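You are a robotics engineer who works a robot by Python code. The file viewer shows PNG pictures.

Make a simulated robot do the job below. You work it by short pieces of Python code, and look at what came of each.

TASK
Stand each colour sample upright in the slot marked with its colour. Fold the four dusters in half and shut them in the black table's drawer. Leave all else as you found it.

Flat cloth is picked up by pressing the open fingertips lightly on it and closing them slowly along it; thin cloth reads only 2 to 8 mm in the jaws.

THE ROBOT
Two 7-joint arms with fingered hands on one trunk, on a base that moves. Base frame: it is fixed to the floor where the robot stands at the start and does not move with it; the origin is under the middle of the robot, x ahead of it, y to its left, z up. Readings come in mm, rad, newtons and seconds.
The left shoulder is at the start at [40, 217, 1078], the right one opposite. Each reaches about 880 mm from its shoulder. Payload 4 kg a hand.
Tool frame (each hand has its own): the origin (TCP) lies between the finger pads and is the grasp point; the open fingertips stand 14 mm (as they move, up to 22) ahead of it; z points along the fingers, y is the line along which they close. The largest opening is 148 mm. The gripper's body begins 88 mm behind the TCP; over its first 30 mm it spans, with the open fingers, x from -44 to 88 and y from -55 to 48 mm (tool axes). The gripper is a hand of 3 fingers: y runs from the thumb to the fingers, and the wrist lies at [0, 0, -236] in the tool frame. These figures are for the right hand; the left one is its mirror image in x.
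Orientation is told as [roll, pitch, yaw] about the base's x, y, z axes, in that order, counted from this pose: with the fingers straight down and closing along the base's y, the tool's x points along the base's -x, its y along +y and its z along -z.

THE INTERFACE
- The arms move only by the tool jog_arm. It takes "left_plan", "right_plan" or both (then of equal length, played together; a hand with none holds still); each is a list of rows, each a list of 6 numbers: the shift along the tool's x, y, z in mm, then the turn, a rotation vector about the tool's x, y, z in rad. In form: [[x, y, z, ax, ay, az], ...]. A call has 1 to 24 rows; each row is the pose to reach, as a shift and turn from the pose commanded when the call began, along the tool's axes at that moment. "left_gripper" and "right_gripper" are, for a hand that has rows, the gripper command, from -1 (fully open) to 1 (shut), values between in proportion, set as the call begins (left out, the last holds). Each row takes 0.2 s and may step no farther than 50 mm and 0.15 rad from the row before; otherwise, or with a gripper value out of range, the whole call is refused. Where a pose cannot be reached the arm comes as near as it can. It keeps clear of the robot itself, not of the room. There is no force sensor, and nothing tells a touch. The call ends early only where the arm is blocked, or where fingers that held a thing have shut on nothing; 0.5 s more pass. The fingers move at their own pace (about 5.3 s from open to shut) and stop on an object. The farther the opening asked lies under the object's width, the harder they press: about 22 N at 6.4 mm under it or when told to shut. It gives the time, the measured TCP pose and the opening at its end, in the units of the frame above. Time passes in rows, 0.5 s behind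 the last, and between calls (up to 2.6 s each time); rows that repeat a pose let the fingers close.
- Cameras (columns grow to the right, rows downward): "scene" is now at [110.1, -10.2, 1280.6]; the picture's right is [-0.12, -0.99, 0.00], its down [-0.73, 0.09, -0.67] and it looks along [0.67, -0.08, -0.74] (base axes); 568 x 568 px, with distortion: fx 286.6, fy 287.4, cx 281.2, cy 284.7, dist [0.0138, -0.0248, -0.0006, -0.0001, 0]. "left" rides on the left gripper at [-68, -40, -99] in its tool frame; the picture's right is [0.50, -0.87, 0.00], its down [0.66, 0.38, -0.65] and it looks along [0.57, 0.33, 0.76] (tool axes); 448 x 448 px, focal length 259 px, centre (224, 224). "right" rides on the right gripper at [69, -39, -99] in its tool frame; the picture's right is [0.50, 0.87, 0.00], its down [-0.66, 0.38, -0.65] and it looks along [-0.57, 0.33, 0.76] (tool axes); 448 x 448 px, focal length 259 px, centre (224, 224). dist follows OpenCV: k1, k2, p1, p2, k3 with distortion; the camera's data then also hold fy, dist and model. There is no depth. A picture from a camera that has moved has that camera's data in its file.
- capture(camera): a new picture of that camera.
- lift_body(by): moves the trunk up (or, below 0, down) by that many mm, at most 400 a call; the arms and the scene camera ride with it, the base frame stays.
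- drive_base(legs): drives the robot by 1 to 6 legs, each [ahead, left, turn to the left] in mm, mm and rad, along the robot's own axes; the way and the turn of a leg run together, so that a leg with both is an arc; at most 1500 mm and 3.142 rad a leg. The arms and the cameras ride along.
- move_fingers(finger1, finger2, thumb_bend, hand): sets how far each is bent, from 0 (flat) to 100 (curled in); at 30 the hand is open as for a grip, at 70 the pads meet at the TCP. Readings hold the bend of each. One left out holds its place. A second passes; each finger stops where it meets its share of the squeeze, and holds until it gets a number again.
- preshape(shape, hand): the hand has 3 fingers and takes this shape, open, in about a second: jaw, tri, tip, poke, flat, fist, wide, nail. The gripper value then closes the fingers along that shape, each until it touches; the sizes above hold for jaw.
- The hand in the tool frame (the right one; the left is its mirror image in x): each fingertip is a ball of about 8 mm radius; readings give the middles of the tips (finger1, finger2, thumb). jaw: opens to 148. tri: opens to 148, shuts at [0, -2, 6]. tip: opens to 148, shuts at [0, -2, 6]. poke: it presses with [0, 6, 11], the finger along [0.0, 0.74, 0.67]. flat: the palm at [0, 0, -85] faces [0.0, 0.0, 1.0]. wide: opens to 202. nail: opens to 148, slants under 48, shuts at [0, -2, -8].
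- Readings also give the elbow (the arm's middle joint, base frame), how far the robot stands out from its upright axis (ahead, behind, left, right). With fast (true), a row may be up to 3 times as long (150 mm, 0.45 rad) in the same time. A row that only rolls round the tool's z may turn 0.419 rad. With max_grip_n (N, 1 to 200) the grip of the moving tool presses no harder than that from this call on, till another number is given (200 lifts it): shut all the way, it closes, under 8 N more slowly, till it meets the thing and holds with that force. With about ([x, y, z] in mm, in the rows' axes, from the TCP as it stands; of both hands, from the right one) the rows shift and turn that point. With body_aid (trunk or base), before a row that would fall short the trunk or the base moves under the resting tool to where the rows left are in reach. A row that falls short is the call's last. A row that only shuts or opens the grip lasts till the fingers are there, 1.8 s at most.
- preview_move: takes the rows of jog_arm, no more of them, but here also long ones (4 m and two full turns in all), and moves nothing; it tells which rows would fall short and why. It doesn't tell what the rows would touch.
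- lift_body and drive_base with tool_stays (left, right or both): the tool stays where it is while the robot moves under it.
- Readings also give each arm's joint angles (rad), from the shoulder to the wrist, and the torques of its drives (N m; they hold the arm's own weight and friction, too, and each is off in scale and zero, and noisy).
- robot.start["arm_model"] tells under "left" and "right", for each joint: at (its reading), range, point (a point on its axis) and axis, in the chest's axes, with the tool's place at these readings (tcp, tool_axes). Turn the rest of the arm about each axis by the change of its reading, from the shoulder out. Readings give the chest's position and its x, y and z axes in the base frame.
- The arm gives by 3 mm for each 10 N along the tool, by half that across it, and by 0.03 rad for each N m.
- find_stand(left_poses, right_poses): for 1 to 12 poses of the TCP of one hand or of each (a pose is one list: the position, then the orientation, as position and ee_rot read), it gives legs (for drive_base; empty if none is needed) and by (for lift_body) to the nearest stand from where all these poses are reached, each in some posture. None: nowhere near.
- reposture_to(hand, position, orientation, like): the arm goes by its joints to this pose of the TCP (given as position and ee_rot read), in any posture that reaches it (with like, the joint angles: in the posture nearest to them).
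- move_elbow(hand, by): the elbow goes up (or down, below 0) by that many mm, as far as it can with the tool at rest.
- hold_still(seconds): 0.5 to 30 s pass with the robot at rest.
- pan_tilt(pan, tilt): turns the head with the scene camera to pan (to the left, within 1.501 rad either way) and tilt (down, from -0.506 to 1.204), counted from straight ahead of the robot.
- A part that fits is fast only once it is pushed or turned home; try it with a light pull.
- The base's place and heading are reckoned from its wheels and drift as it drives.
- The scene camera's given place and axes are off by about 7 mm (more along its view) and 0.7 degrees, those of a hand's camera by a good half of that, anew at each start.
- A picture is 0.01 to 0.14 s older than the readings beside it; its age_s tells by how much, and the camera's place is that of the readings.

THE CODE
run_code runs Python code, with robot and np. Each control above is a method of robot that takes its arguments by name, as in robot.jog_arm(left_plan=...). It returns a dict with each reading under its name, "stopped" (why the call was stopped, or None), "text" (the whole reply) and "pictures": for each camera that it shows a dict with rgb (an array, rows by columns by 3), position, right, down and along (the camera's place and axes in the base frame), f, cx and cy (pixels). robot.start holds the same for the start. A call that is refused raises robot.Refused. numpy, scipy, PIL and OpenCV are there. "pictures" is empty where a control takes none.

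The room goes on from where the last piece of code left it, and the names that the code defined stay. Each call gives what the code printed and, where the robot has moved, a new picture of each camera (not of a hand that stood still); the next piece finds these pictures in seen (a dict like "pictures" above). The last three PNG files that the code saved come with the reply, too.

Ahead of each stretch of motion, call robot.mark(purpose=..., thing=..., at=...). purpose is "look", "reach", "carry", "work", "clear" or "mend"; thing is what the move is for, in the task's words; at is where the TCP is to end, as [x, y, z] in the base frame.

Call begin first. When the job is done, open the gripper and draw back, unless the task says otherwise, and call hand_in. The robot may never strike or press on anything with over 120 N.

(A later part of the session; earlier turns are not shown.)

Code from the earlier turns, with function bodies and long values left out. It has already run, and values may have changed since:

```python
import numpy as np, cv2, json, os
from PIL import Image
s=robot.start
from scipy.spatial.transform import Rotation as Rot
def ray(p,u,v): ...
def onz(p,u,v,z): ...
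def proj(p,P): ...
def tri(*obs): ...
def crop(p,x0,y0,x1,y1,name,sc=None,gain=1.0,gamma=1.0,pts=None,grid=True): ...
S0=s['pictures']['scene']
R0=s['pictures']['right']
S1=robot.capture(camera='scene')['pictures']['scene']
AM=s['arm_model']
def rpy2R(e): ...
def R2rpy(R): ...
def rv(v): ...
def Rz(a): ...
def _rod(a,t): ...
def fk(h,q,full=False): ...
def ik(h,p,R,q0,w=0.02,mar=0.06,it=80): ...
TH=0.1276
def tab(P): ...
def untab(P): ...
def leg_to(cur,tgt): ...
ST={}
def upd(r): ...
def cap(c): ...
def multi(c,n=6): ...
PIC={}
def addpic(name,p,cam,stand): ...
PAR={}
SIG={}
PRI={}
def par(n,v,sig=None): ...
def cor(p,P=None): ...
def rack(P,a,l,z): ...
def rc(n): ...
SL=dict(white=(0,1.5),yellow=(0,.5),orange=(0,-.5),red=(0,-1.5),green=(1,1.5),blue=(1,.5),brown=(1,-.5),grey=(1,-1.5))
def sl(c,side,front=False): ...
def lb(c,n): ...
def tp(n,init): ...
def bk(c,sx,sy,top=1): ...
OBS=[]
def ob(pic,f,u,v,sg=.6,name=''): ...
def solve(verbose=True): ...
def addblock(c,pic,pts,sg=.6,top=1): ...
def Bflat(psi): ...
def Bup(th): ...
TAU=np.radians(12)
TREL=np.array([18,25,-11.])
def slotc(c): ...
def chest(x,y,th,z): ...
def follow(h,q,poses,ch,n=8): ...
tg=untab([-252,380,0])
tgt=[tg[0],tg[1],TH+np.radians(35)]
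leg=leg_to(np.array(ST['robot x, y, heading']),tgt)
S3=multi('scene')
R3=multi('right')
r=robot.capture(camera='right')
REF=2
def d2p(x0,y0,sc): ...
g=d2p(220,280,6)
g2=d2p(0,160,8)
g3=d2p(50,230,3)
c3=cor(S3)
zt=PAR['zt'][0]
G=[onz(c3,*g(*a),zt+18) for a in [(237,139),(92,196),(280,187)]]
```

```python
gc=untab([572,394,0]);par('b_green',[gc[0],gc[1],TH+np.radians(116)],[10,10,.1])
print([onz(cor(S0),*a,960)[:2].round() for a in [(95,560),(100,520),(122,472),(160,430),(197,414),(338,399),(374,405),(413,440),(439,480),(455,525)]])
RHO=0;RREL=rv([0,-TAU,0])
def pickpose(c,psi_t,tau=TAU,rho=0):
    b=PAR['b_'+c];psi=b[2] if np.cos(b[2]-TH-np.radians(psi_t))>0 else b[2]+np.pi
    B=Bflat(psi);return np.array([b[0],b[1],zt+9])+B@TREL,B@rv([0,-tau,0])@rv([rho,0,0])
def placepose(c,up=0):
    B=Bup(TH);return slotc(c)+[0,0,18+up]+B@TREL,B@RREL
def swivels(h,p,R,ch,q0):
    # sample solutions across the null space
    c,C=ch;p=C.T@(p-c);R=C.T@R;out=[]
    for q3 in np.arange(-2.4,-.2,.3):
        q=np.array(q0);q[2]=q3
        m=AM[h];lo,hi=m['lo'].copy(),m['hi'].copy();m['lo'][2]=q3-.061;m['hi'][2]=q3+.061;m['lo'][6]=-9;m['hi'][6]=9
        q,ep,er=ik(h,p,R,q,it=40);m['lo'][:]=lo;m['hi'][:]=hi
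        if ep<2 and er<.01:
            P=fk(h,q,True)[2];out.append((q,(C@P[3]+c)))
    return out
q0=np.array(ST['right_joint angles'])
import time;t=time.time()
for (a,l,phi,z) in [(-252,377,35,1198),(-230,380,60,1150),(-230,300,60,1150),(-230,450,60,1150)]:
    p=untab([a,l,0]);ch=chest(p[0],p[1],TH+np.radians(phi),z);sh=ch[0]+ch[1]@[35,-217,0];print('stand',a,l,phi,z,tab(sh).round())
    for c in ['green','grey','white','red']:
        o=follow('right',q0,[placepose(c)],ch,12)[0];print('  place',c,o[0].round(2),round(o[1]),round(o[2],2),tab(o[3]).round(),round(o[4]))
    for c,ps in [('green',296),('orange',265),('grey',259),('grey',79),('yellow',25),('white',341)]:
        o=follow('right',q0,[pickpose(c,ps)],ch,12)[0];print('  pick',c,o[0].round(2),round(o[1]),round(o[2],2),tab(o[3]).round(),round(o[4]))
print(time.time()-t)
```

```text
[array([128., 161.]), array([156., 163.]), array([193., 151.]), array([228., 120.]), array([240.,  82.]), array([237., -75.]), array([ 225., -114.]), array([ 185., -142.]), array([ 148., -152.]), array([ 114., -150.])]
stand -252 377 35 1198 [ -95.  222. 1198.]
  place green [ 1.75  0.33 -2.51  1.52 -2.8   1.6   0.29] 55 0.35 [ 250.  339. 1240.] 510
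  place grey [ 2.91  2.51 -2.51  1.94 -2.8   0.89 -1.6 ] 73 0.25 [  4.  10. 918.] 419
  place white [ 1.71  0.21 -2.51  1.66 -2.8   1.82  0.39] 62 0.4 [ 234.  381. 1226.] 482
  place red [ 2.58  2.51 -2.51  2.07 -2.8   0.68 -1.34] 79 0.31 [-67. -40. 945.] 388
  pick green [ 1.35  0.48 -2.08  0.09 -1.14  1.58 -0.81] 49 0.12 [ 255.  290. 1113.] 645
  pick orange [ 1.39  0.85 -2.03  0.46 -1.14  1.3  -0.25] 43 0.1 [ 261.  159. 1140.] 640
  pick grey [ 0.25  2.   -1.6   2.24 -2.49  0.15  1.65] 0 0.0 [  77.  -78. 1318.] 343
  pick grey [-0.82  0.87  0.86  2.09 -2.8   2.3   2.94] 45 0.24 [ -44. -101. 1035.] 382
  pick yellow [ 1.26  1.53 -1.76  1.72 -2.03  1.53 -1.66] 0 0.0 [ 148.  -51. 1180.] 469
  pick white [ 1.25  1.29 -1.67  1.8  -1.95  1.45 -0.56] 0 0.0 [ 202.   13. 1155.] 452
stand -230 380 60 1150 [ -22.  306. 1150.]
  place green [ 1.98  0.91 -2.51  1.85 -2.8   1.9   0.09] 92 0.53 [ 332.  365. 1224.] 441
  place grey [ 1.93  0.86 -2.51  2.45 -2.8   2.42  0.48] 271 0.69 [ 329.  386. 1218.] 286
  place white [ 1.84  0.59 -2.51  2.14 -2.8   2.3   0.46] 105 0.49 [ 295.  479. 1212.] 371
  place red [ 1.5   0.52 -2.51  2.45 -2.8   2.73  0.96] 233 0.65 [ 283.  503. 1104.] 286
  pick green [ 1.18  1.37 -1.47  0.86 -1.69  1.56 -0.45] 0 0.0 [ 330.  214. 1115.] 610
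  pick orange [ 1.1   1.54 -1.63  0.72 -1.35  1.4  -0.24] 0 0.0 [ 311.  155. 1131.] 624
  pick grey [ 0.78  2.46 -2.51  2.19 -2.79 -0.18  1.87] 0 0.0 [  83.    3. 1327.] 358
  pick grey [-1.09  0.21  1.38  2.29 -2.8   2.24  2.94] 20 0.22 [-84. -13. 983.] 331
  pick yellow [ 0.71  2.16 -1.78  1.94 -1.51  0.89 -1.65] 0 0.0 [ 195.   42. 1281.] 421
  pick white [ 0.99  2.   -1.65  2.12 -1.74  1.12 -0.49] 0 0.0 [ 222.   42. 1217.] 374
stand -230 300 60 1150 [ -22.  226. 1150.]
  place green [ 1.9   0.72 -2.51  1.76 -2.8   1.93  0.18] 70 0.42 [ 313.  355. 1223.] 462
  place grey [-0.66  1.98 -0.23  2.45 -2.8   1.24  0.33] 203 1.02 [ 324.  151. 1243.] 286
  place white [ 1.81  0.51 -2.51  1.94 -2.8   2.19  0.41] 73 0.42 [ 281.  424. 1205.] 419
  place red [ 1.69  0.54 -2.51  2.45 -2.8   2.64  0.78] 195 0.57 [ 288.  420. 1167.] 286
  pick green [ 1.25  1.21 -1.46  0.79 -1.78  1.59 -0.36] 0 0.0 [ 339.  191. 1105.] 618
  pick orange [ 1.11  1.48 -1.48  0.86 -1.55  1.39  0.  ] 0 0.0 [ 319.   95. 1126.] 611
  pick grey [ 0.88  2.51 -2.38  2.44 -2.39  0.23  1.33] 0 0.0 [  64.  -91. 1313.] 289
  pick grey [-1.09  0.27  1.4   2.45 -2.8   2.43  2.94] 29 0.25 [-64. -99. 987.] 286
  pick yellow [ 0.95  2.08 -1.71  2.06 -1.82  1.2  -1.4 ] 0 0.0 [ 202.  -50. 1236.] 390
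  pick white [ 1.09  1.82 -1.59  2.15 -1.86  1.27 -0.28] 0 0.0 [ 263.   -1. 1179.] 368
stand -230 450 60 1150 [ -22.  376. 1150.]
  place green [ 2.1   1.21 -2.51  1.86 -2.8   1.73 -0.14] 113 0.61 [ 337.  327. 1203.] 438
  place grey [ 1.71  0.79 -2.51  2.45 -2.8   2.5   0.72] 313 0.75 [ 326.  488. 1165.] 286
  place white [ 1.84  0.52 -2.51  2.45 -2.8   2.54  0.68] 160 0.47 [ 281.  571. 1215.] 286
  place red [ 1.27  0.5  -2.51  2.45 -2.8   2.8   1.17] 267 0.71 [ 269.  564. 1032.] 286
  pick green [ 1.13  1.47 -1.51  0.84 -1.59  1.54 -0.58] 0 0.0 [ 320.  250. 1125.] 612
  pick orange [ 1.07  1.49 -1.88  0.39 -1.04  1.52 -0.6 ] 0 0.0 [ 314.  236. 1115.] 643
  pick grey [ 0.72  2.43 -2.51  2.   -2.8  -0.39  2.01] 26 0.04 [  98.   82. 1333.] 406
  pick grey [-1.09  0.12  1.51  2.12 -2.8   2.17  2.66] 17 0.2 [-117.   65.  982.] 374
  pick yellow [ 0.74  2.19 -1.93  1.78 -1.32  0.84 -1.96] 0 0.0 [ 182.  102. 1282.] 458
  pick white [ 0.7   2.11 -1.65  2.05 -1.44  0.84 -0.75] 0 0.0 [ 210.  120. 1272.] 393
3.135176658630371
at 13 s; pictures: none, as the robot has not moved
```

```python
def wrap(a): return (a+np.pi)%(2*np.pi)-np.pi
def sub2(w1,w2,p,q):
    # rot(w1,t1) rot(w2,t2) p = q
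    c=w1@w2;al=(c*(w2@p)-w1@q)/(c*c-1);be=(c*(w1@q)-w2@p)/(c*c-1);x=np.cross(w1,w2)
    g2=(p@p-al*al-be*be-2*al*be*c)/(x@x)
    if g2<0:return []
    out=[]
    for sgn in(1,-1):
        z=al*w1+be*w2+sgn*np.sqrt(g2)*x;out.append((sub1(w1,z,q),sub1(w2,p,z)))
    return out
def sub1(w,p,q):
    p=p-w*(w@p);q=q-w*(w@q);return np.arctan2(w@np.cross(p,q),p@q)
def sub3(A,R):
    out=[]
    for t1,t2 in sub2(A[0],A[1],A[2],R@A[2]):
        M=(_rod(A[0],t1)@_rod(A[1],t2)).T@R;v=np.cross(A[2],[.3,.5,.8]);out.append(np.array([t1,t2,sub1(A[2],v,M@v)]))
    return out
def allik(h,p,R,sw):
    m=AM[h];P=m['P'];A=m['A'];S=P[1];E=P[3];W0=P[5];at=np.array(m['at'])
    Rd=R@m['RT'].T;W=p+Rd@(W0-np.array(m['tcp']));d=np.linalg.norm(W-S)
    u=S-E;v=W0-E;a=A[3];up=u-a*(a@u);vp=v-a*(a@v);d2=d*d-(a@(u-v))**2
    c=(up@up+vp@vp-d2)/(2*np.linalg.norm(up)*np.linalg.norm(vp))
    if abs(c)>1:return []
    t0=sub1(a,vp,up);ts=[wrap(t0+np.arccos(c)),wrap(t0-np.arccos(c))];t4=[t for t in ts if m['lo'][3]<=t+at[3]<=m['hi'][3]+.3]
    if not t4:return []
    t4=t4[0];R4=_rod(a,t4);W1=E+R4@v
    def fr(w,e):
        x=w/np.linalg.norm(w);y=e-x*(x@e);y/=np.linalg.norm(y);return np.c_[x,y,np.cross(x,y)]
    n=(W-S)/d;dn=np.array([0,0,-1.]);dn=dn-n*(n@dn);dn/=np.linalg.norm(dn)
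    e=_rod(n,sw*(1 if h=='left' else -1)*1)@dn  # sw=0 elbow down, + outward
    R3=fr(W-S,e)@fr(W1-S,E-S).T;out=[]
    for s3 in sub3(A[:3],R3):
        for w3 in sub3(A[4:],(R3@R4).T@Rd):
            q=at+np.r_[s3,t4,w3];mid=(m['lo']+m['hi'])/2;q=mid+wrap(q-mid);out.append((q,S+R3@(E-S)))
    return out
def margin(h,q,n=6): return min((q-AM[h]['lo'])[:n].min(),(AM[h]['hi']-q)[:n].min())
def table(h,pose,ch,sws=np.radians(np.arange(0,181,20))):
    c,C=ch;p=C.T@(pose[0]-c);R=C.T@pose[1]
    for sw in sws:
        o=[(q,e) for q,e in allik(h,p,R,sw) if margin(h,q,4)>0]
        if o: print('   sw',round(np.degrees(sw)),'elb',o[0][1].round(),round((C@o[0][1]+c)[2]),o[0][0][:4].round(2),[q[4:].round(2) for q,e in o[:2]])
ch=(np.array(ST['chest position']),np.array(ST['chest axes']).T)
for n,pose in [('now',(np.array(ST['right_position']),rpy2R(ST['right_ee_rot']))),('place grey',placepose('grey')),('place green',placepose('green')),('pick yellow',pickpose('yellow',25)),('pick blue',pickpose('blue',224))]:
    print(n);table('right',pose,ch)
```

```text
now
   sw 60 elb [ 308. -420. -136.] 1061 [ 1.04  0.65 -0.9   2.14] [array([ 2.65, -2.85,  1.  ]), array([-3.06,  2.85,  1.57])]
   sw 80 elb [ 313. -450.  -52.] 1144 [ 1.35  0.77 -1.33  2.14] [array([ 2.23, -2.14,  0.51]), array([-2.4 ,  2.14,  2.17])]
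   sw 100 elb [ 315. -450.   37.] 1234 [ 1.72  0.77 -1.82  2.14] [array([ 2.09, -1.67,  0.28]), array([-2.06,  1.67,  2.42])]
   sw 120 elb [ 316. -419.  121.] 1317 [ 2.03  0.65 -2.25  2.14] [array([ 2.04, -1.25,  0.1 ]), array([-1.79,  1.25,  2.55])]
place grey
   sw 0 elb [  89. -264. -358.] 839 [0.08 0.08 0.72 2.  ] [array([ 0.39, -0.89,  1.67]), array([ 3.06,  0.89, -1.94])]
   sw 20 elb [  40. -333. -346.] 851 [-0.07  0.28  0.51  2.  ] [array([ 0.17, -0.87,  2.14]), array([ 2.85,  0.87, -1.46])]
   sw 40 elb [  10. -405. -312.] 886 [-0.18  0.52  0.31  2.  ] [array([-0.02, -0.93,  2.62]), array([ 2.63,  0.93, -1.02])]
   sw 60 elb [   3. -472. -259.] 939 [-0.24  0.77  0.11  2.  ] [array([-0.12, -1.06,  3.06]), array([ 2.46,  1.06, -0.65])]
   sw 80 elb [  20. -526. -195.] 1003 [-0.24  1.02 -0.14  2.  ] [array([-0.13, -1.22, -2.81]), array([ 2.34,  1.22, -0.35])]
   sw 100 elb [  58. -559. -126.] 1071 [-0.03  1.26 -0.57  2.  ] [array([-0.08, -1.41, -2.43]), array([ 2.26,  1.41, -0.09])]
   sw 120 elb [ 113. -569.  -62.] 1136 [ 0.94  1.38 -1.75  2.  ] [array([ 0.03, -1.59, -2.05]), array([2.23, 1.59, 0.14])]
place green
   sw 0 elb [ 162. -221. -343.] 855 [0.27 0.01 0.03 1.79] [array([-0.48, -1.04,  2.52]), array([ 2.1 ,  1.04, -1.18])]
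   sw 20 elb [ 166. -298. -331.] 866 [ 0.29  0.24 -0.23  1.79] [array([-0.37, -1.29,  2.87]), array([ 2.05,  1.29, -1.  ])]
   sw 40 elb [ 185. -367. -298.] 899 [ 0.38  0.46 -0.52  1.79] [array([-0.19, -1.53, -3.08]), array([ 2.05,  1.53, -0.83])]
   sw 60 elb [ 215. -418. -247.] 950 [ 0.56  0.65 -0.87  1.79] [array([ 0.02, -1.75, -2.73]), array([ 2.08,  1.75, -0.67])]
   sw 80 elb [ 252. -446. -185.] 1012 [ 0.83  0.76 -1.3   1.79] [array([ 0.27, -1.93, -2.37]), array([ 2.16,  1.93, -0.48])]
   sw 100 elb [ 293. -447. -118.] 1078 [ 1.16  0.76 -1.79  1.79] [array([ 0.52, -2.04, -2.02]), array([ 2.29,  2.04, -0.25])]
   sw 120 elb [ 333. -422.  -56.] 1141 [ 1.44  0.66 -2.23  1.79] [array([ 0.74, -2.07, -1.7 ]), array([2.49, 2.07, 0.04])]
pick yellow
   sw 60 elb [  46. -526. -195.] 1003 [-0.1   0.99  0.29  1.71] [array([ 2.16, -2.67,  2.83]), array([ 3.05,  2.67, -2.56])]
   sw 80 elb [  40. -559. -128.] 1070 [-0.2   1.21  0.12  1.71] [array([ 2.01, -2.16,  2.58]), array([-2.63,  2.16, -2.06])]
   sw 100 elb [  55. -578.  -56.] 1141 [-0.17  1.44 -0.17  1.71] [array([ 1.99, -1.74,  2.43]), array([-2.22,  1.74, -1.79])]
   sw 120 elb [  89. -579.   11.] 1208 [-0.84  1.68  0.24  1.71] [array([ 2.03, -1.37,  2.29]), array([-1.88,  1.37, -1.63])]
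   sw 140 elb [ 138. -562.   65.] 1263 [-0.77  1.91 -0.1   1.71] [array([ 2.14, -1.02,  2.11]), array([-1.54,  1.02, -1.58])]
   sw 160 elb [ 196. -530.  101.] 1298 [-0.87  2.13 -0.27  1.71] [array([ 2.39, -0.71,  1.82]), array([-1.12,  0.71, -1.68])]
   sw 180 elb [ 256. -486.  113.] 1310 [-1.    2.35 -0.44  1.71] [array([ 2.94, -0.5 ,  1.29]), array([-0.45,  0.5 , -2.11])]
pick blue
   sw 0 elb [ 231. -455. -196.] 1000 [0.69 0.66 0.64 0.94] [array([ 0.94, -2.16, -1.8 ]), array([ 2.57,  2.16, -0.16])]
   sw 20 elb [ 202. -481. -190.] 1007 [0.6  0.78 0.37 0.94] [array([ 1.21, -2.07, -1.69]), array([2.95, 2.07, 0.06])]
   sw 40 elb [ 178. -507. -170.] 1027 [0.56 0.91 0.08 0.94] [array([ 1.43, -1.91, -1.63]), array([-2.94,  1.91,  0.28])]
   sw 60 elb [ 163. -529. -141.] 1057 [ 0.58  1.05 -0.25  0.94] [array([ 1.63, -1.71, -1.62]), array([-2.55,  1.71,  0.48])]
   sw 80 elb [ 158. -545. -104.] 1093 [ 0.72  1.17 -0.7   0.94] [array([ 1.83, -1.49, -1.65]), array([-2.17,  1.49,  0.62])]
   sw 100 elb [ 165. -553.  -65.] 1132 [ 1.04  1.24 -1.33  0.94] [array([ 2.05, -1.27, -1.73]), array([-1.79,  1.27,  0.7 ])]
   sw 120 elb [ 181. -551.  -29.] 1168 [ 1.46  1.23 -2.04  0.94] [array([ 2.32, -1.06, -1.86]), array([-1.39,  1.06,  0.71])]
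at 13 s; pictures: none, as the robot has not moved
```

```python
def pose(h): return np.array(ST[h+'_position']),rpy2R(ST[h+'_ee_rot'])
def intool(p,h='right',ps=None):
    P,R=ps or pose(h);q=dict(p);q['position']=R.T@(np.array(p['position'])-P)
    for k in('right','down','along'):q[k]=R.T@np.array(p[k])
    return q
ct=intool(cor(R3));print(ct['position'],ct['along'])
print(proj(ct,ST['right_fingertips']),proj(intool(R3),ST['right_fingertips']))
n=np.array([.5,-.866,0]);er=np.array([.866,.5,0])
for off in (9,11,13):
  for a in [(282,171),(349,203)]:
    o,d=ray(ct,*a);X=o+d*(off-n@o)/(n@d);print(off,a,round(X@er,1),round(X[2],1))
for a in [(233,187),(250,164),(262,205),(290,159),(335,179),(375,183),(391,205),(325,240),(346,400),(440,380),(280,212)]:
    o,d=ray(ct,*a);X=o+d*(0-n@o)/(n@d);print(a,round(X@er,1),round(X[2],1))
crop(R3,190,140,410,300,'a.png',gamma=.7,pts=proj(ct,ST['right_fingertips']))
```

```text
[ 65.993 -37.132 -95.647] [-0.568  0.322  0.757]
[[252.478 192.619]
 [223.793 227.78 ]
 [ 66.544 134.014]] [[251.808 193.805]
 [224.084 227.623]
 [ 73.98  137.887]]
9 (282, 171) 32.4 -3.2
9 (349, 203) 47.3 -35.1
11 (282, 171) 32.6 -6.5
11 (349, 203) 47.0 -37.2
13 (282, 171) 32.8 -9.8
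13 (349, 203) 46.7 -39.4
(233, 187) 5.5 18.1
(250, 164) 16.5 32.6
(262, 205) 19.1 -6.5
(290, 159) 36.7 18.4
(335, 179) 48.9 -10.1
(375, 183) 58.8 -20.9
(391, 205) 58.4 -33.0
(325, 240) 37.2 -37.2
(346, 400) 29.2 -79.2
(440, 380) 46.3 -78.3
(280, 212) 25.8 -15.6
at 13 s; pictures: a.png
```

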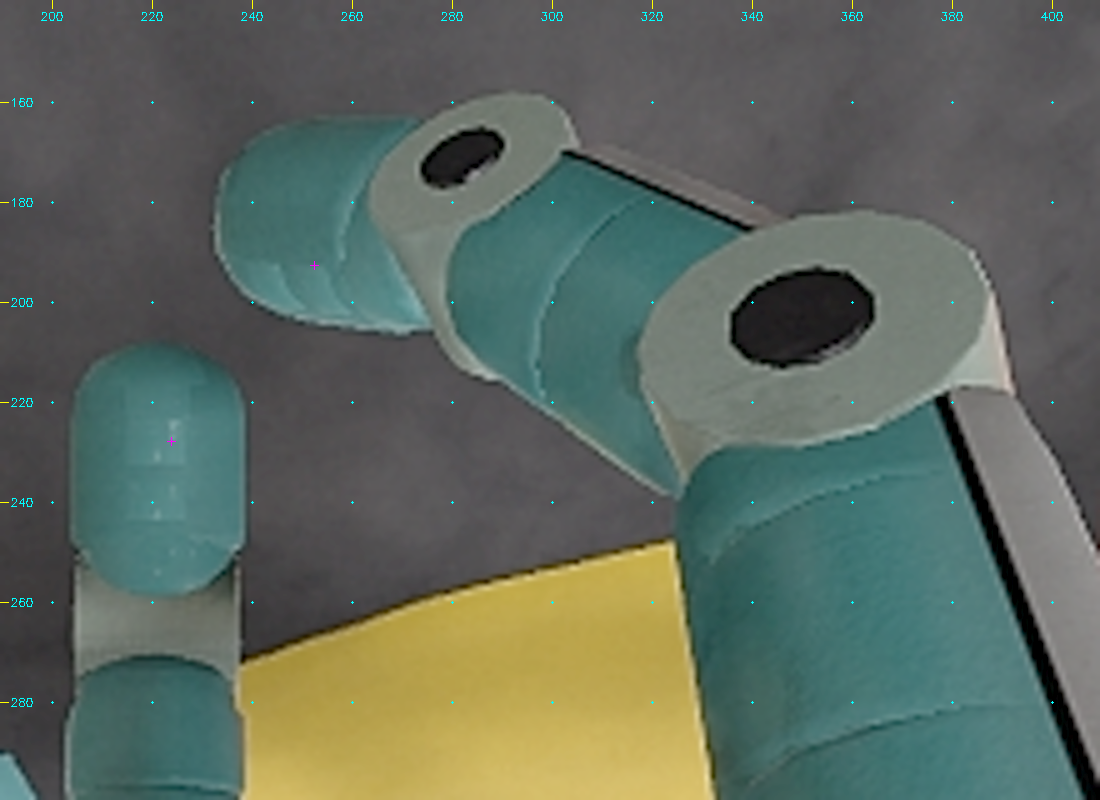

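```python
TREL=np.array([25,27,-9.])
def best(h,ps,ch,br=-1,sws=np.radians(np.arange(20,141,10)),show=False):
    c,C=ch;p=C.T@(ps[0]-c);R=C.T@ps[1];ok=[]
    for sw in sws:
        for q,e in allik(h,p,R,sw):
            if np.sign(q[5])==br and q[1]<1.57 and margin(h,q,7)>.12 and (C@e+c)[2]>930 and abs(e[1])>240: ok.append((round(np.degrees(sw)),q))
    return ok
PS=dict(grey=259,brown=186,blue=224,green=296,white=161,yellow=206,orange=265,red=256)
for (a,l,phi,z) in [(-252,377,35,1198),(-230,380,60,1150),(-230,300,60,1150),(-230,220,60,1150),(-240,300,50,1120),(-245,250,45,1100)]:
    p=untab([a,l,0]);ch=chest(p[0],p[1],TH+np.radians(phi),z);sh=ch[0]+ch[1]@[35,-217,0];print('stand',a,l,phi,z,tab(sh).round())
    for c in PS:
        o=[]
        for ps in (pickpose(c,PS[c]),pickpose(c,PS[c]+180),placepose(c)):
            k=best('right',ps,ch)
            o.append('-' if not k else '%d..%d %s'%(k[0][0],k[-1][0],k[len(k)//2][1].round(1)))
        print('  ',c,' | '.join(o))
```

```text
stand -252 377 35 1198 [ -95.  222. 1198.]
   grey 50..70 [-0.8  0.5  1.1  2.2  2.  -2.3 -1.8] | 70..90 [-0.7  1.   0.5  2.3  1.8 -2.3  2. ] | 80..130 [ 0.4  1.4 -1.1  2.   0.  -1.5 -2.2]
   brown 40..90 [-0.6  1.   0.7  1.8  1.6 -1.8 -0.7] | 20..130 [ 0.3  1.3 -0.3  0.9  2.  -2.   2.2] | 70..130 [ 0.7  1.2 -1.3  2.   0.2 -1.7 -2.3]
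   blue 20..130 [ 0.7  1.2 -0.6  1.   1.8 -1.5 -1.6] | - | 60..130 [ 1.   1.  -1.7  1.9  0.4 -1.9 -2.1]
   green - | - | 60..130 [ 1.2  0.8 -1.8  1.8  0.5 -2.1 -2. ]
   white 60..120 [ 0.9  1.1 -1.3  2.2  1.6 -1.9  1. ] | 50..100 [ 0.5  1.2 -0.6  1.8  2.  -1.9 -2.7] | 70..120 [ 1.1  0.7 -1.9  1.9  0.7 -2.4 -1.7]
   yellow 50..90 [-0.7  0.9  0.6  2.2  1.6 -1.9 -0.6] | 60..110 [-0.1  1.3 -0.1  1.7  2.  -1.9  2.5] | 70..130 [ 0.9  0.9 -1.7  2.   0.4 -2.2 -1.9]
   orange - | - | 70..130 [ 0.5  1.1 -1.3  2.1  0.1 -1.9 -2.1]
   red 30..110 [-0.2  1.1  0.3  1.5  1.9 -1.8 -1.9] | 20..120 [ 0.6  1.1 -0.5  1.2  1.7 -2.1  1.5] | 80..140 [-0.   1.3 -0.8  2.1 -0.1 -1.7 -2.2]
stand -230 380 60 1150 [ -22.  306. 1150.]
   grey 60..60 [-1.  -0.   1.7  2.2  2.3 -2.5 -2. ] | - | -
   brown 50..60 [-1.   0.5  1.5  1.9  1.8 -2.1 -0.8] | 50..60 [-0.9  0.9  1.4  1.2  2.  -2.5  2.4] | 80..90 [-1.   0.9  0.6  2.3  0.  -1.6 -2.6]
   blue 20..70 [-0.6  0.9  1.3  1.3  1.7 -2.1 -1.4] | - | 70..120 [-0.7  1.2  0.1  2.3  0.3 -2.1 -2.2]
   green 20..120 [ 0.5  1.2 -0.3  0.8  2.  -1.9 -2.5] | 20..130 [ 1.1  1.1 -1.1  0.8  1.7 -1.9  0.9] | 70..120 [ 0.4  1.3 -1.   2.3  0.7 -2.4 -1.9]
   white - | 60..70 [-0.9  0.9  1.   2.1  2.3 -2.3 -2.5] | 80..80 [-0.   1.  -0.6  2.3  0.5 -2.6 -2. ]
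   yellow 60..60 [-0.9  0.2  1.4  2.4  1.9 -2.3 -0.8] | 70..70 [-1.   0.7  1.3  1.9  2.3 -2.6  2.7] | -
   orange 20..120 [-0.1  1.3  0.4  0.7  2.  -1.8 -2.3] | - | -
   red 50..60 [-0.9  0.7  1.4  1.7  2.  -2.2 -1.9] | 60..80 [-0.8  1.   1.1  1.6  1.9 -2.4  1.6] | -
stand -230 300 60 1150 [ -22.  226. 1150.]
   grey - | - | 80..90 [-1.   0.9  0.6  2.3  0.  -1.6 -2.7]
   brown 60..60 [-0.9  0.5  1.4  2.1  1.8 -2.2 -0.5] | 60..70 [-1.   0.9  1.3  1.4  2.1 -2.4  2.7] | 70..120 [-0.7  1.2  0.1  2.3  0.3 -2.1 -2.2]
   blue 40..80 [-0.7  1.   1.1  1.5  1.8 -2.  -1.2] | 20..130 [ 0.8  1.3 -0.7  0.4  1.9 -2.   1.5] | 70..120 [ 0.4  1.3 -0.9  2.3  0.7 -2.4 -1.9]
   green 20..120 [ 0.9  1.1 -0.6  0.8  2.  -1.9 -2.4] | - | 70..120 [ 1.   1.2 -1.6  2.1  1.  -2.6 -1.7]
   white - | 60..80 [-0.6  1.   0.7  2.1  2.2 -2.3 -2.3] | -
   yellow - | - | 80..80 [-0.   1.  -0.6  2.3  0.4 -2.6 -2. ]
   orange 20..120 [ 0.2  1.3  0.1  0.9  1.9 -1.8 -2.1] | - | -
   red 50..70 [-0.8  0.7  1.3  1.9  2.  -2.2 -1.6] | 60..80 [-0.7  1.1  0.8  1.7  2.  -2.4  1.9] | -
stand -230 220 60 1150 [ -22.  146. 1150.]
   grey - | - | 70..120 [-0.7  1.2  0.2  2.3  0.3 -2.1 -2.2]
   brown 60..70 [-1.   0.6  1.2  2.2  1.7 -2.  -0.2] | - | 70..120 [ 0.3  1.3 -0.9  2.3  0.7 -2.4 -1.9]
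   blue 40..80 [-0.5  1.   0.8  1.6  1.8 -2.  -1. ] | 20..130 [ 0.9  1.2 -0.8  0.5  1.9 -2.   1.8] | 70..120 [ 1.   1.2 -1.6  2.1  1.  -2.6 -1.7]
   green 20..120 [ 1.1  1.  -0.9  0.6  2.  -1.8 -2.5] | - | 70..120 [ 1.2  0.9 -1.7  1.9  1.1 -2.6 -1.6]
   white 70..110 [ 0.9  1.3 -1.2  2.3  1.8 -2.1  1.6] | 60..100 [-0.4  1.2  0.3  2.1  2.1 -1.9 -2.3] | -
   yellow - | - | -
   orange 20..120 [ 0.5  1.2 -0.3  0.9  1.9 -1.8 -2. ] | - | 80..80 [-0.1  1.  -0.6  2.3  0.4 -2.6 -2. ]
   red 60..70 [-0.9  0.8  1.1  2.   1.9 -1.9 -1.5] | 70..90 [-0.5  1.2  0.5  1.7  2.  -2.2  2. ] | -
stand -240 300 50 1120 [ -48.  191. 1120.]
   grey - | - | 80..100 [-0.7  1.2  0.3  2.3  0.2 -1.7 -2.6]
   brown 60..70 [-1.   0.8  1.2  2.1  1.8 -2.  -0.3] | 70..80 [-1.   1.2  1.1  1.4  2.2 -2.3  2.7] | 80..110 [ 0.4  1.4 -0.9  2.3  0.5 -2.1 -2.1]
   blue 40..90 [-0.4  1.2  0.6  1.4  1.9 -1.8 -1.2] | - | 80..120 [ 1.1  1.2 -1.6  2.2  0.8 -2.4 -1.9]
   green - | - | 70..120 [ 1.3  0.9 -1.8  2.   1.  -2.5 -1.8]
   white 70..110 [ 1.   1.3 -1.3  2.4  1.9 -2.1  1.4] | 60..90 [-0.2  1.3  0.2  2.   2.2 -2.  -2.4] | -
   yellow - | - | 80..80 [ 0.5  1.  -1.   2.3  0.7 -2.6 -2. ]
   orange 20..120 [ 1.   1.1 -0.8  0.7  2.  -1.8 -2.2] | - | -
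   red 60..70 [-0.9  1.   1.1  1.8  2.  -2.  -1.6] | 70..100 [-0.2  1.4  0.1  1.6  2.  -2.1  1.8] | -
stand -245 250 45 1100 [ -63.  125. 1100.]
   grey - | - | 80..110 [ 0.7  1.4 -1.2  2.3  0.5 -2.  -2.2]
   brown 60..70 [-0.8  1.   1.   2.2  1.9 -2.1 -0.1] | 80..90 [-1.   1.4  1.   1.5  2.3 -2.1  2.7] | 80..120 [ 1.2  1.2 -1.7  2.2  0.8 -2.3 -2. ]
   blue 50..100 [ 0.4  1.4 -0.3  1.4  1.9 -1.7 -1.1] | - | 80..120 [ 1.4  0.9 -1.8  2.   0.9 -2.4 -1.9]
   green - | - | 70..130 [ 1.4  0.7 -1.8  1.8  1.  -2.3 -1.9]
   white 70..120 [ 1.6  1.  -1.9  2.2  1.9 -1.8  1.4] | 60..110 [ 1.2  1.3 -1.3  1.9  2.2 -1.8 -2.4] | 110..130 [ 1.6  0.5 -2.3  1.9  1.5 -2.6 -1.2]
   yellow - | - | -
   orange 20..120 [ 1.3  0.9 -1.1  0.4  2.  -1.8 -2.2] | - | 90..90 [ 0.8  1.1 -1.3  2.3  0.8 -2.7 -1.8]
   red 60..80 [-0.5  1.2  0.7  1.9  2.1 -2.  -1.4] | 70..110 [ 1.2  1.3 -1.3  1.5  2.1 -2.1  1.9] | -
at 13 s; pictures: none, as the robot has not moved
```

```python
def getch(): return np.array(ST['chest position']),Rot.from_matrix(np.array(ST['chest axes']).T).as_matrix()
ch=getch();q0=np.array(ST['right_joint angles'])
P,R=pickpose('blue',224);P=P+[0,0,135]
k=best('right',(P,R),ch)
for sw,q in k: print(sw,q.round(2))
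q1=dict(k)[90]
for t in np.linspace(0,1,11):
    p,Rr,pts,ax=fk('right',q0+(q1-q0)*t,True);f=lambda x:tab(ch[1]@x+ch[0]).round()
    print(round(t,1),'tcp',f(p),'wrist',f(pts[5]),'elbow',f(pts[3]),'robot frame',p.round())
print(P,R2rpy(R))
```

```text
20 [ 0.74  0.89  0.3   1.12  1.67 -2.63 -1.19]
30 [ 0.71  0.97  0.17  1.12  1.73 -2.48 -1.22]
40 [ 0.7   1.05  0.03  1.12  1.78 -2.33 -1.25]
50 [ 0.71  1.13 -0.13  1.12  1.84 -2.19 -1.29]
60 [ 0.75  1.21 -0.33  1.12  1.9  -2.04 -1.33]
70 [ 0.87  1.28 -0.59  1.12  1.97 -1.89 -1.38]
80 [ 1.09  1.34 -0.96  1.12  2.04 -1.75 -1.43]
90 [ 1.45  1.37 -1.46  1.12  2.12 -1.61 -1.49]
100 [ 1.84  1.36 -2.    1.12  2.21 -1.48 -1.56]
110 [ 2.11  1.31 -2.43  1.12  2.31 -1.36 -1.63]
0.0 tcp [186. 462. 951.] wrist [ 186.  462. 1187.] elbow [ 266.  197. 1152.] robot frame [ 401. -189. -245.]
0.1 tcp [154. 489. 963.] wrist [ 227.  451. 1184.] elbow [ 264.  175. 1156.] robot frame [ 390. -149. -233.]
0.2 tcp [ 143.  533. 1009.] wrist [ 268.  433. 1181.] elbow [ 260.  154. 1160.] robot frame [ 406. -106. -188.]
0.3 tcp [ 182.  580. 1079.] wrist [ 307.  408. 1179.] elbow [ 256.  133. 1164.] robot frame [ 465.  -90. -117.]
0.4 tcp [ 283.  601. 1146.] wrist [ 345.  375. 1177.] elbow [ 250.  113. 1168.] robot frame [ 559. -131.  -49.]
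0.5 tcp [ 422.  568. 1182.] wrist [ 378.  337. 1176.] elbow [ 243.   93. 1172.] robot frame [ 654. -238.  -13.]
0.6 tcp [ 552.  478. 1169.] wrist [ 407.  292. 1176.] elbow [ 234.   73. 1176.] robot frame [ 709. -387.  -26.]
0.7 tcp [ 629.  353. 1112.] wrist [ 431.  242. 1176.] elbow [ 225.   54. 1180.] robot frame [ 699. -533.  -83.]
0.8 tcp [ 632.  233. 1037.] wrist [ 448.  188. 1178.] elbow [ 214.   35. 1183.] robot frame [ 633. -633. -158.]
0.9 tcp [576. 148. 976.] wrist [ 457.  131. 1179.] elbow [ 202.   17. 1186.] robot frame [ 539. -670. -219.]
1.0 tcp [495. 104. 951.] wrist [ 459.   71. 1182.] elbow [ 189.    0. 1189.] robot frame [ 448. -659. -245.]
[1319.886 -936.561  951.126] [ 0.    -0.209  0.881]
at 13 s; pictures: none, as the robot has not moved
```

```python
c0=cor(S0)
print('back edge',[tab(onz(c0,*a,zt)).round() for a in [(167.5,151.5),(300,137.5),(462,122)]],[tab(onz(cor(S1),*a,zt)).round() for a in [(238,185),(336,211)]])
print('wall foot',[tab(onz(c0,*a,0)).round() for a in [(175,287),(160,289)]],[tab(onz(cor(R0),*a,0)).round() for a in [(30,223),(200,260)]],[tab(onz(cor(S1),*a,0)).round() for a in [(324,238),(350,226)]])
for c,ps in [('brown',186),('grey',259),('red',256),('yellow',206)]:
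    P,R=pickpose(c,ps);P=P+[0,0,135];k=best('right',(P,R),ch)
    print(c)
    for sw,q1 in k[::2]:
        T=np.array([tab(ch[1]@fk('right',q0+(q1-q0)*t)[0]+ch[0]) for t in np.linspace(0,1,21)]);u=T[-1]-T[0];u/=np.linalg.norm(u);D=T-T[0];dev=np.linalg.norm(D-np.outer(D@u,u),axis=1).max()
        print('  ',sw,q1.round(2),'dev',round(dev),'max a',T[:,0].max().round(),'min z',T[:,2].min().round())
```

```text
back edge [array([ 679., 1340.,  798.]), array([685., 780., 798.]), array([682., -44., 798.])] [array([693., -30., 798.]), array([ 37., -45., 798.])]
wall foot [array([ 714., 1521.,    0.]), array([ 720., 1608.,    0.])] [array([708., 381.,  -0.]), array([ 654., 1209.,    0.])] [array([  746., -1188.,    -0.]), array([  685., -1621.,     0.])]
brown
   50 [-0.39  1.03  0.96  1.88  2.13 -2.56 -0.23] dev 377 max a 528.0 min z 945.0
   70 [-0.85  1.16  1.12  1.88  1.97 -2.05 -0.45] dev 308 max a 509.0 min z 943.0
grey
   60 [-0.99  0.69  1.47  2.33  2.6  -2.52 -1.4 ] dev 325 max a 408.0 min z 922.0
red
   50 [-0.02  1.13  0.58  1.6   2.29 -2.56 -1.41] dev 395 max a 570.0 min z 946.0
   70 [-0.39  1.31  0.66  1.6   2.19 -2.07 -1.69] dev 329 max a 556.0 min z 940.0
yellow
   60 [-0.63  1.01  1.    2.36  2.26 -2.42 -0.18] dev 325 max a 409.0 min z 948.0
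at 13 s; pictures: none, as the robot has not moved
```

```python
P,R=pickpose('brown',186);P=P+[0,0,120];k=best('right',(P,R),ch);print([x[0] for x in k]);q1=dict(k)[70]
robot.mark(purpose='reach',thing='brown colour sample',at=P.round().tolist())
try:
    r=upd(robot.reposture_to(hand='right',position=P.tolist(),orientation=R2rpy(R).tolist(),like=q1.tolist()));print(r['text'])
except robot.Refused as e: print('refused',e)
print(P,R2rpy(R),q1)
```

```text
[50, 60, 70]
time: 20.1
left_position: [783.1, -269.3, 1010.4]
left_ee_rot: [-0.002, 0.0, 0.742]
left_grip_width: 147.8
left_shape: jaw
left_bend: [30.0, 30.0, 30.0]
left_fingertips: [[-70.9, 40.7, 5.7], [71.3, 40.8, 6.9], [0.9, -82.3, 6.5]]
left_joint angles: [1.621, 0.682, -1.485, 1.738, -2.211, 2.063, -1.206]
left_joint torques: [21.85, 0.15, 9.26, -0.17, -0.1, 0.0, -0.07]
left_elbow: [508.0, -212.0, 1216.0]
right_position: [1165.4, -1045.5, 936.4]
right_ee_rot: [0.002, -0.206, 0.22]
right_grip_width: 64.8
right_shape: fingers
right_bend: [66.0, 66.0, 39.0]
right_fingertips: [[13.3, 8.0, 5.9], [-12.9, 7.5, 6.3], [-0.3, -71.9, 5.5]]
right_joint angles: [-0.852, 1.138, 1.093, 1.88, 1.939, -2.014, -0.476]
right_joint torques: [1.65, 10.83, 6.57, 1.52, -0.04, -0.11, 0.31]
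right_elbow: [884.0, -1200.0, 1103.0]
trunk travel left (down, up): [-369.0, 136.0]
robot x, y, heading: [542.0, -753.6, 0.743]
stands out: [600.0, 280.0, 490.0, 710.0]
chest position: [545.0, -753.9, 1197.6]
chest axes: [[0.7378, 0.6751, -0.003], [-0.6751, 0.7378, 0.0014], [0.0032, 0.001, 1.0]]
head pan, tilt: [-0.75, 0.621]
[ 1165.266 -1044.895   936.126] [ 0.    -0.209  0.221] [-0.815  1.137  1.062  1.873  1.929 -2.026 -0.475]
at 20 s; pictures: scene, right
```

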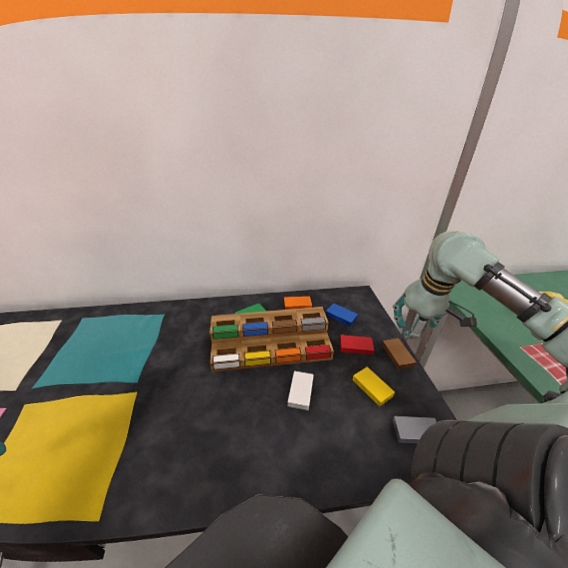

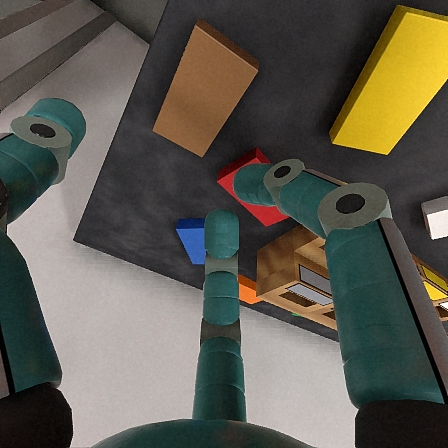

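```python
def undist(p,uv):
    uv=np.atleast_2d(uv).astype(float);fx=p['f'];fy=p.get('fy',fx)
    if 'dist' in p and p['dist'] is not None:
        K=np.array([[fx,0,p['cx']],[0,fy,p['cy']],[0,0,1.]]);return cv2.undistortPoints(uv[:,None,:],K,np.array(p['dist'],float))[:,0]
    return (uv-[p['cx'],p['cy']])/fx
_cor0=cor
def cor(p,P=None):
    P=P or PAR;q=_cor0(p,P);n='n_'+p.get('name','')
    if n in P:
        R=np.array([q['right'],q['down'],q['along']]).T;q['position']=q['position']+P[n][:3];R=R@rv(P[n][3:]);q.update(right=R[:,0],down=R[:,1],along=R[:,2])
    return q
def snap(name,cam,n=4,noise=True):
    p=multi(cam,n);addpic(name,p,cam,REF);p['name']=name
    if cam!='scene':
        p['tool']=pose(cam);p['tips']=np.array(ST[cam+'_fingertips'])
        if noise: par('n_'+name,[0]*6,[.5]*3+[.0012]*3)
    elif noise: par('n_'+name,[0]*6,[.8]*3+[.001]*3)
    return p
F1=[(232,180),(240,165),(275,160),(295,156),(306,166),(345,183),(370,180),(390,195),(448,350),(448,448),(345,448),(345,400),(324,240),(280,212),(245,205),(232,195)]
F2=[(203,220),(212,207),(230,207),(239,220),(246,448),(190,448)];PALM=[(80,448),(150,420),(290,418),(350,448)]
THO=[(0,135),(15,115),(35,98),(60,95),(82,108),(88,130),(70,160),(62,185),(5,225),(35,280),(62,385),(75,448),(0,448)]
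def mkmask(polys,size=448,dil=7):
    m=np.zeros((size,size),np.uint8)
    for q in polys: cv2.fillPoly(m,[np.array(q,np.int32)],1)
    return cv2.dilate(m,np.ones((dil,dil),np.uint8))>0
MOPEN=mkmask([F1,F2,PALM,THO])
from scipy.ndimage import map_coordinates,gaussian_filter
def boxedges(fn,c):
    # fn(sx,sy,top)->func ; returns visible edges
    V={(i,j,k):fn(i,j,k) for i in(-1,1) for j in(-1,1) for k in(0,1)};X={k:f(PAR) for k,f in V.items()};C=np.mean(list(X.values()),0);out=[]
    def vis(ax,val):
        fc=np.mean([x for k,x in X.items() if k[ax]==val],0);n=(fc-C)/np.linalg.norm(fc-C);d=c['position']-fc;return n@d/np.linalg.norm(d)
    ks=list(V)
    for a in ks:
        for b in ks:
            df=[i for i in range(3) if a[i]!=b[i]]
            if a<b and len(df)==1:
                v=[vis(i,a[i]) for i in range(3) if i!=df[0]]
                if max(v)>.2 and not(-.02<min(v)<.2): out.append((V[a],V[b],0))
    return out
def hull(c,X):
    return cv2.convexHull(proj(c,X).astype(np.float32))[:,0].round().astype(int).tolist()
def blockpts(fn): return np.array([fn(i,j,k)(PAR) for i in(-1,1) for j in(-1,1) for k in(0,1)])
def rackedges(c,close=False,cols=None):
    E=[(rc(a+'L'),rc(a+'R'),0) for a in('fb','ub')]
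    for s_ in 'LR':
        E+=[(rc('ft'+s_),rc('st'+s_),0),(rc('uf'+s_),rc('ub'+s_),0)]
    for k in cols or SL:
        E+=[(sl(k,'L'),sl(k,'R'),(slotc(k),-1)),(sl(k,'L'),sl(k,'L',True),(slotc(k),-1)),(sl(k,'R'),sl(k,'R',True),(slotc(k),-1))]
        if close:
            m=(lb(k,'FL')(PAR)+lb(k,'BR')(PAR))/2
            E+=[(lb(k,a),lb(k,b),(m,1)) for a,b in[('FL','FR'),('BL','BR'),('FL','BL'),('FR','BR')]]
    return E
EOBS=[]
def findedges(name,E,mask=None,w=3.,tag='',sg=.3,thr=4,minlen=6,cam=None):
    p=PIC[name];c=cam or cor(p);im=p['rgb'].astype(float);im=255*(im/255)**.8;H=im.shape[0];out=[]
    for fa,fb,sgn in E:
        A,B=fa(PAR),fb(PAR)
        if min((A-c['position'])@c['along'],(B-c['position'])@c['along'])<20:continue
        a,b=proj(c,[A,B]);L=np.linalg.norm(b-a)
        if L<minlen:continue
        e=min(.25,2.5/L);ts=np.linspace(e,1-e,int(min(60,max(5,L/1.5))));U=proj(c,A+ts[:,None]*(B-A));d=(b-a)/L;n=np.array([-d[1],d[0]])
        ok=(U>4).all(1)&(U<H-5).all(1);U=U[ok]
        if mask is not None and len(U): U=U[~mask[U[:,1].round().astype(int),U[:,0].round().astype(int)]]
        if len(U)<4:continue
        o=np.arange(-w-1,w+1.01,.25);G=U[:,None,:]+o[None,:,None]*n
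        pr=np.stack([map_coordinates(im[...,i],[G[...,1],G[...,0]],order=1) for i in range(3)],-1)
        gr=gaussian_filter(pr,(.8,2.4,0),order=(0,1,0))*4
        if sgn==0: g=np.linalg.norm(gr,axis=2)/1.7
        else: g=gr.mean(2)*sgn[1]*np.sign((proj(c,sgn[0])-a)@n)
        gi=g[:,4:-4]*np.exp(-.5*(o[4:-4]/(1.5*w))**2);i=gi.argmax(1)+4;r_=np.arange(len(U));g0,g1,g2=g[r_,i-1],g[r_,i],g[r_,i+1]
        ok=(g1>thr)&(g1>=g0)&(g1>=g2);off=o[i]+.25*.5*(g0-g2)/np.minimum(g0-2*g1+g2,-1e-9)
        if ok.sum()<max(4,.5*len(U)):continue
        t=((U-a)@d)[ok];off=off[ok];Uo=U[ok];k=np.ones(len(t),bool);cf=[0,np.median(off)]
        for th in(1.5,.8,.5):
            k=np.abs(off-np.polyval(cf,t))<th
            if k.sum()<4:break
            cf=np.polyfit(t[k],off[k],1)
        if k.sum()<max(4,.45*len(U)) or t[k].max()-t[k].min()<3:continue
        j=np.where(k)[0];j=j[[len(j)//6,-1-len(j)//6]];Q=Uo[j]+np.polyval(cf,t[j])[:,None]*n
        out.append(dict(pic=name,fa=fa,fb=fb,uv=Q,xy=undist(p,Q),sg=sg*(1+6/(t[k].max()-t[k].min())),tag=tag,pts=Uo[k]+off[k][:,None]*n,intool=cam is not None))
    return out
def setedges(name,tag,E,**k):
    EOBS[:]=[e for e in EOBS if not(e['pic']==name and e['tag']==tag)];o=findedges(name,E,tag=tag,**k);EOBS.extend(o);return len(o)
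def toolcam(h,P=None):
    P=P or PAR;o,R=MOUNT[h];c=P[h];o=o+R@c[:3];R=R@rv(c[3:]);return dict(position=o,right=R[:,0],down=R[:,1],along=R[:,2],f=258.7,cx=224.,cy=224.)
def solve(free=None,verbose=True,pics=None):
    O=[o for o in OBS if pics is None or o[0] in pics];E=[e for e in EOBS if pics is None or e['pic'] in pics]
    keys=[k for k in PAR if free is None or k in free];ix=np.r_[0,np.cumsum([len(PAR[k]) for k in keys])];names=set(o[0] for o in O)|set(e['pic'] for e in E)
    def un(x): return {**PAR,**{k:x[ix[i]:ix[i+1]] for i,k in enumerate(keys)}}
    class Rec(dict):
        def __getitem__(s_,k): s_.used.add(k);return dict.__getitem__(s_,k)
    def camof(n,P,it): return toolcam(PIC[n]['cam'],P) if it else cor(PIC[n],P)
    def ro(o,P,c): return (proj(c,o[1](P))-o[2])/o[3]
    def re(e,P,c):
        M=np.array([c['right'],c['down'],c['along']]);l=np.cross(M@(e['fa'](P)-c['position']),M@(e['fb'](P)-c['position']));return (e['xy']@l[:2]+l[2])/np.hypot(l[0],l[1])*c['f']/e['sg']
    items=[(ro,o,(o[0],False)) for o in O]+[(re,e,(e['pic'],e['intool'])) for e in E];dep={k:[] for k in keys}
    for i,(f,o,ck) in enumerate(items):
        P=Rec(PAR);P.used=set();f(o,P,camof(ck[0],P,ck[1]))
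        for k in P.used:
            if k in dep:dep[k].append(i)
    def ev(P,idx):
        cs={};out=[]
        for i in idx:
            f,o,ck=items[i]
            if ck not in cs:cs[ck]=camof(ck[0],P,ck[1])
            out.append(f(o,P,cs[ck]))
        return np.array(out).reshape(-1,2)
    x=np.concatenate([PAR[k] for k in keys]);pr=np.concatenate([PRI[k] for k in keys]);wp=np.concatenate([1/SIG[k] if SIG[k] is not None else np.ones(len(PAR[k]))*1e-4 for k in keys]);N=len(items)
    for it in range(6):
        r=ev(un(x),range(N));J=np.zeros((N,2,len(x)))
        for i,k in enumerate(keys):
            if dep[k]:
                for j in range(ix[i],ix[i+1]):
                    y=x.copy();y[j]+=1e-5;J[dep[k],:,j]=(ev(un(y),dep[k])-r[dep[k]])/1e-5
        J=J.reshape(2*N,-1);r=r.ravel();dx=np.zeros(len(x))
        for _ in range(12):
            w=1/(1+((r+J@dx)/2.5)**2)**(.5 if it==0 else 1);Hh=J.T@(J*w[:,None])+np.diag(wp**2);dx=-np.linalg.solve(Hh,J.T@(w*r)+wp**2*(x-pr))
        x=x+dx;sd=np.sqrt(np.diag(np.linalg.inv(Hh)))
        if it>0 and np.abs(dx/sd).max()<.15:break
    PAR.update(un(x));r=ev(PAR,range(N));SD.update({k:sd[ix[i]:ix[i+1]] for i,k in enumerate(keys)})
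    if verbose:
        for k in keys:
            if k[:2] not in('p_','n_') and (verbose is True or k in verbose):print(k,PAR[k],'+-',SD[k])
        print('n',N,'median',np.median(np.abs(r)).round(2),'outliers',(np.abs(r).max(1)>4).sum())
SD={}
def show(name,box,fn,extra=None,gamma=.8,sc=None):
    p=PIC[name];x0,y0,x1,y1=box;sc=sc or max(1,int(1000/max(x1-x0,y1-y0)));crop(p,*box,fn,sc=sc,gamma=gamma,grid=False);c=np.array(Image.open(fn));T=lambda u:tuple((((np.array(u)-[x0,y0]+.5)*sc-.5)*16).round().astype(int).tolist())
    for e in EOBS:
        if e['pic']==name:
            cm=toolcam(p['cam']) if e['intool'] else cor(p);a,b=proj(cm,[e['fa'](PAR),e['fb'](PAR)]);cv2.line(c,T(a),T(b),(255,0,255),1,cv2.LINE_AA,4)
            for q in e['pts'][::2]:cv2.circle(c,T(q),16,(0,255,255),-1,8,4)
    for poly in extra or []:
        cv2.polylines(c,[np.array([T(q) for q in poly],np.int32)],True,(0,255,0),1,cv2.LINE_AA,4)
    Image.fromarray(c).save(fn)
R4=snap('R4','right');S4=snap('S4','scene')
ct=intool(R4);MOUNT={'right':(ct['position'],Rot.from_matrix(np.array([ct['right'],ct['down'],ct['along']]).T).as_matrix())};print(MOUNT)
ct=intool(R0,ps=(np.array(s['right_position']),rpy2R(s['right_ee_rot'])));print(ct['position'],ct['along'])
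def bfn(c): return lambda i,j,k:bk(c,i,j,k)
c=cor(R4)
show('R4',(120,0,448,330),'a.png',extra=[hull(c,blockpts(bfn(k))) for k in('brown','yellow','red','blue','white')])
```

```text
{'right': (array([ 68.638, -39.47 , -99.215]), array([[ 0.501, -0.654, -0.566],
       [ 0.866,  0.379,  0.327],
       [ 0.001, -0.654,  0.756]]))}
[ 68.678 -39.363 -99.263] [-0.567  0.326  0.756]
at 20 s; pictures: a.png
```

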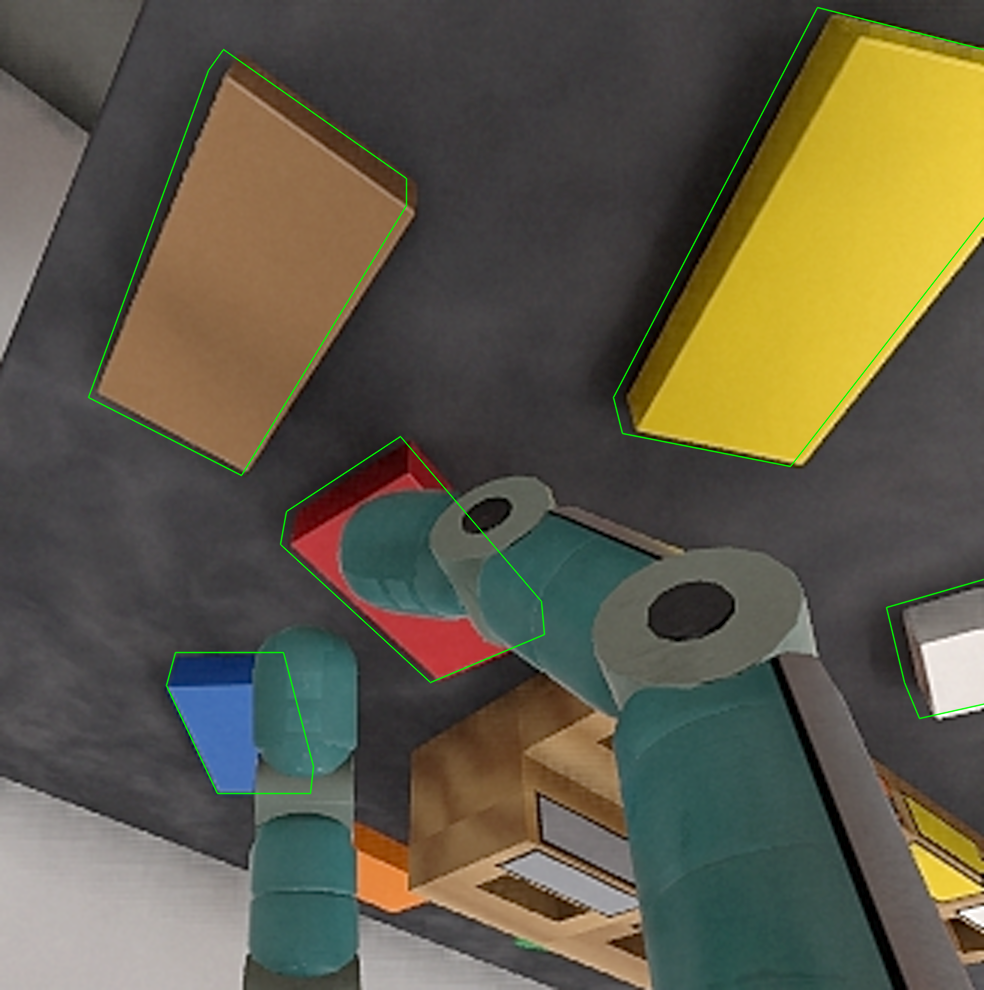

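```python
g=d2p(120,0,3)
addblock('brown','R4',[g(226,74),g(414,211),g(248,472),g(98,392)],sg=1.5)
addblock('yellow','R4',[g(866,35),g(639,430),g(802,466)],sg=1.5)
addblock('red','R4',[g(292,545),g(437,679)],sg=1.5)
solve(verbose=False)
def blockE(name,cols,mask=None,w=2.5,**k):
    c=cor(PIC[name]);return [setedges(name,b,boxedges(bfn(b),c),mask=mask,w=w,**k) for b in cols]
RKH=lambda c:hull(c,[rc(a+b)(PAR) for a in('fb','ft','uf','ub') for b in'LR'])
for it in range(2):
    c=cor(R4);print(blockE('R4',['brown','yellow','red','blue','white'],MOPEN),setedges('R4','rack',rackedges(c,True,['grey']),mask=MOPEN,w=2))
    c=cor(S4);ms=mkmask([RKH(c)],568,3);ms[:,408:]|=True
    print(blockE('S4',['yellow','red','blue','white','orange','green'],ms,w=1.5,sg=.35),setedges('S4','rack',rackedges(c),w=1.2,sg=.4))
    solve(verbose=it==1)
show('R4',(120,0,448,330),'a.png');show('S4',(200,285,420,420),'b.png',sc=5)
```

```text
[6, 5, 7, 3, 3] 10
[6, 4, 4, 4, 3, 2] 13
[7, 5, 7, 4, 3] 10
[6, 4, 4, 4, 3, 2] 14
scene [-5.153 -1.102 -5.222  0.008 -0.004 -0.003] +- [2.112 2.387 1.723 0.002 0.003 0.002]
right [ 1.32   0.757  5.347 -0.002 -0.006 -0.001] +- [1.665 1.879 2.032 0.001 0.002 0.002]
left [ 2.392 -0.437 -0.082  0.001  0.003 -0.   ] +- [2.011 1.984 2.841 0.005 0.004 0.004]
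st0 [ 9.327 -0.437 -0.011] +- [3.609 2.793 0.007]
zt [800.021] +- [2.353]
rp [1158.304 -716.324    0.124] +- [1.985 1.906 0.003]
rd [328.149  69.893 139.79   34.19   74.21   81.791  50.405  17.649  43.527 113.441] +- [0.831 0.476 0.795 0.419 0.444 0.252 0.513 0.924 0.545 0.687]
lab [66.438  2.439 21.538  0.   ] +- [0.482 0.485 0.507 3.   ]
bd [89.966 49.88  17.172] +- [0.334 0.198 0.233]
b_grey [  977.154 -1031.725     1.509] +- [1.835 1.77  0.015]
b_yellow [1088.737 -964.949   -2.569] +- [1.756 1.692 0.004]
b_red [1225.941 -953.416   -1.69 ] +- [2.094 1.923 0.006]
b_brown [ 1193.832 -1063.276    -2.94 ] +- [2.025 1.844 0.004]
b_blue [1356.661 -933.696   -2.25 ] +- [2.525 2.194 0.01 ]
b_white [1078.277 -785.474   -0.204] +- [1.804 1.733 0.006]
st1 [ 0.366 -0.782 -0.002] +- [0.441 0.473 0.001]
b_orange [1414.498 -793.645    1.614] +- [2.886 2.551 0.025]
b_green [1360.454 -638.409    2.14 ] +- [3.063 2.914 0.048]
n 236 median 0.28 outliers 0
at 20 s; pictures: a.png, b.png
```

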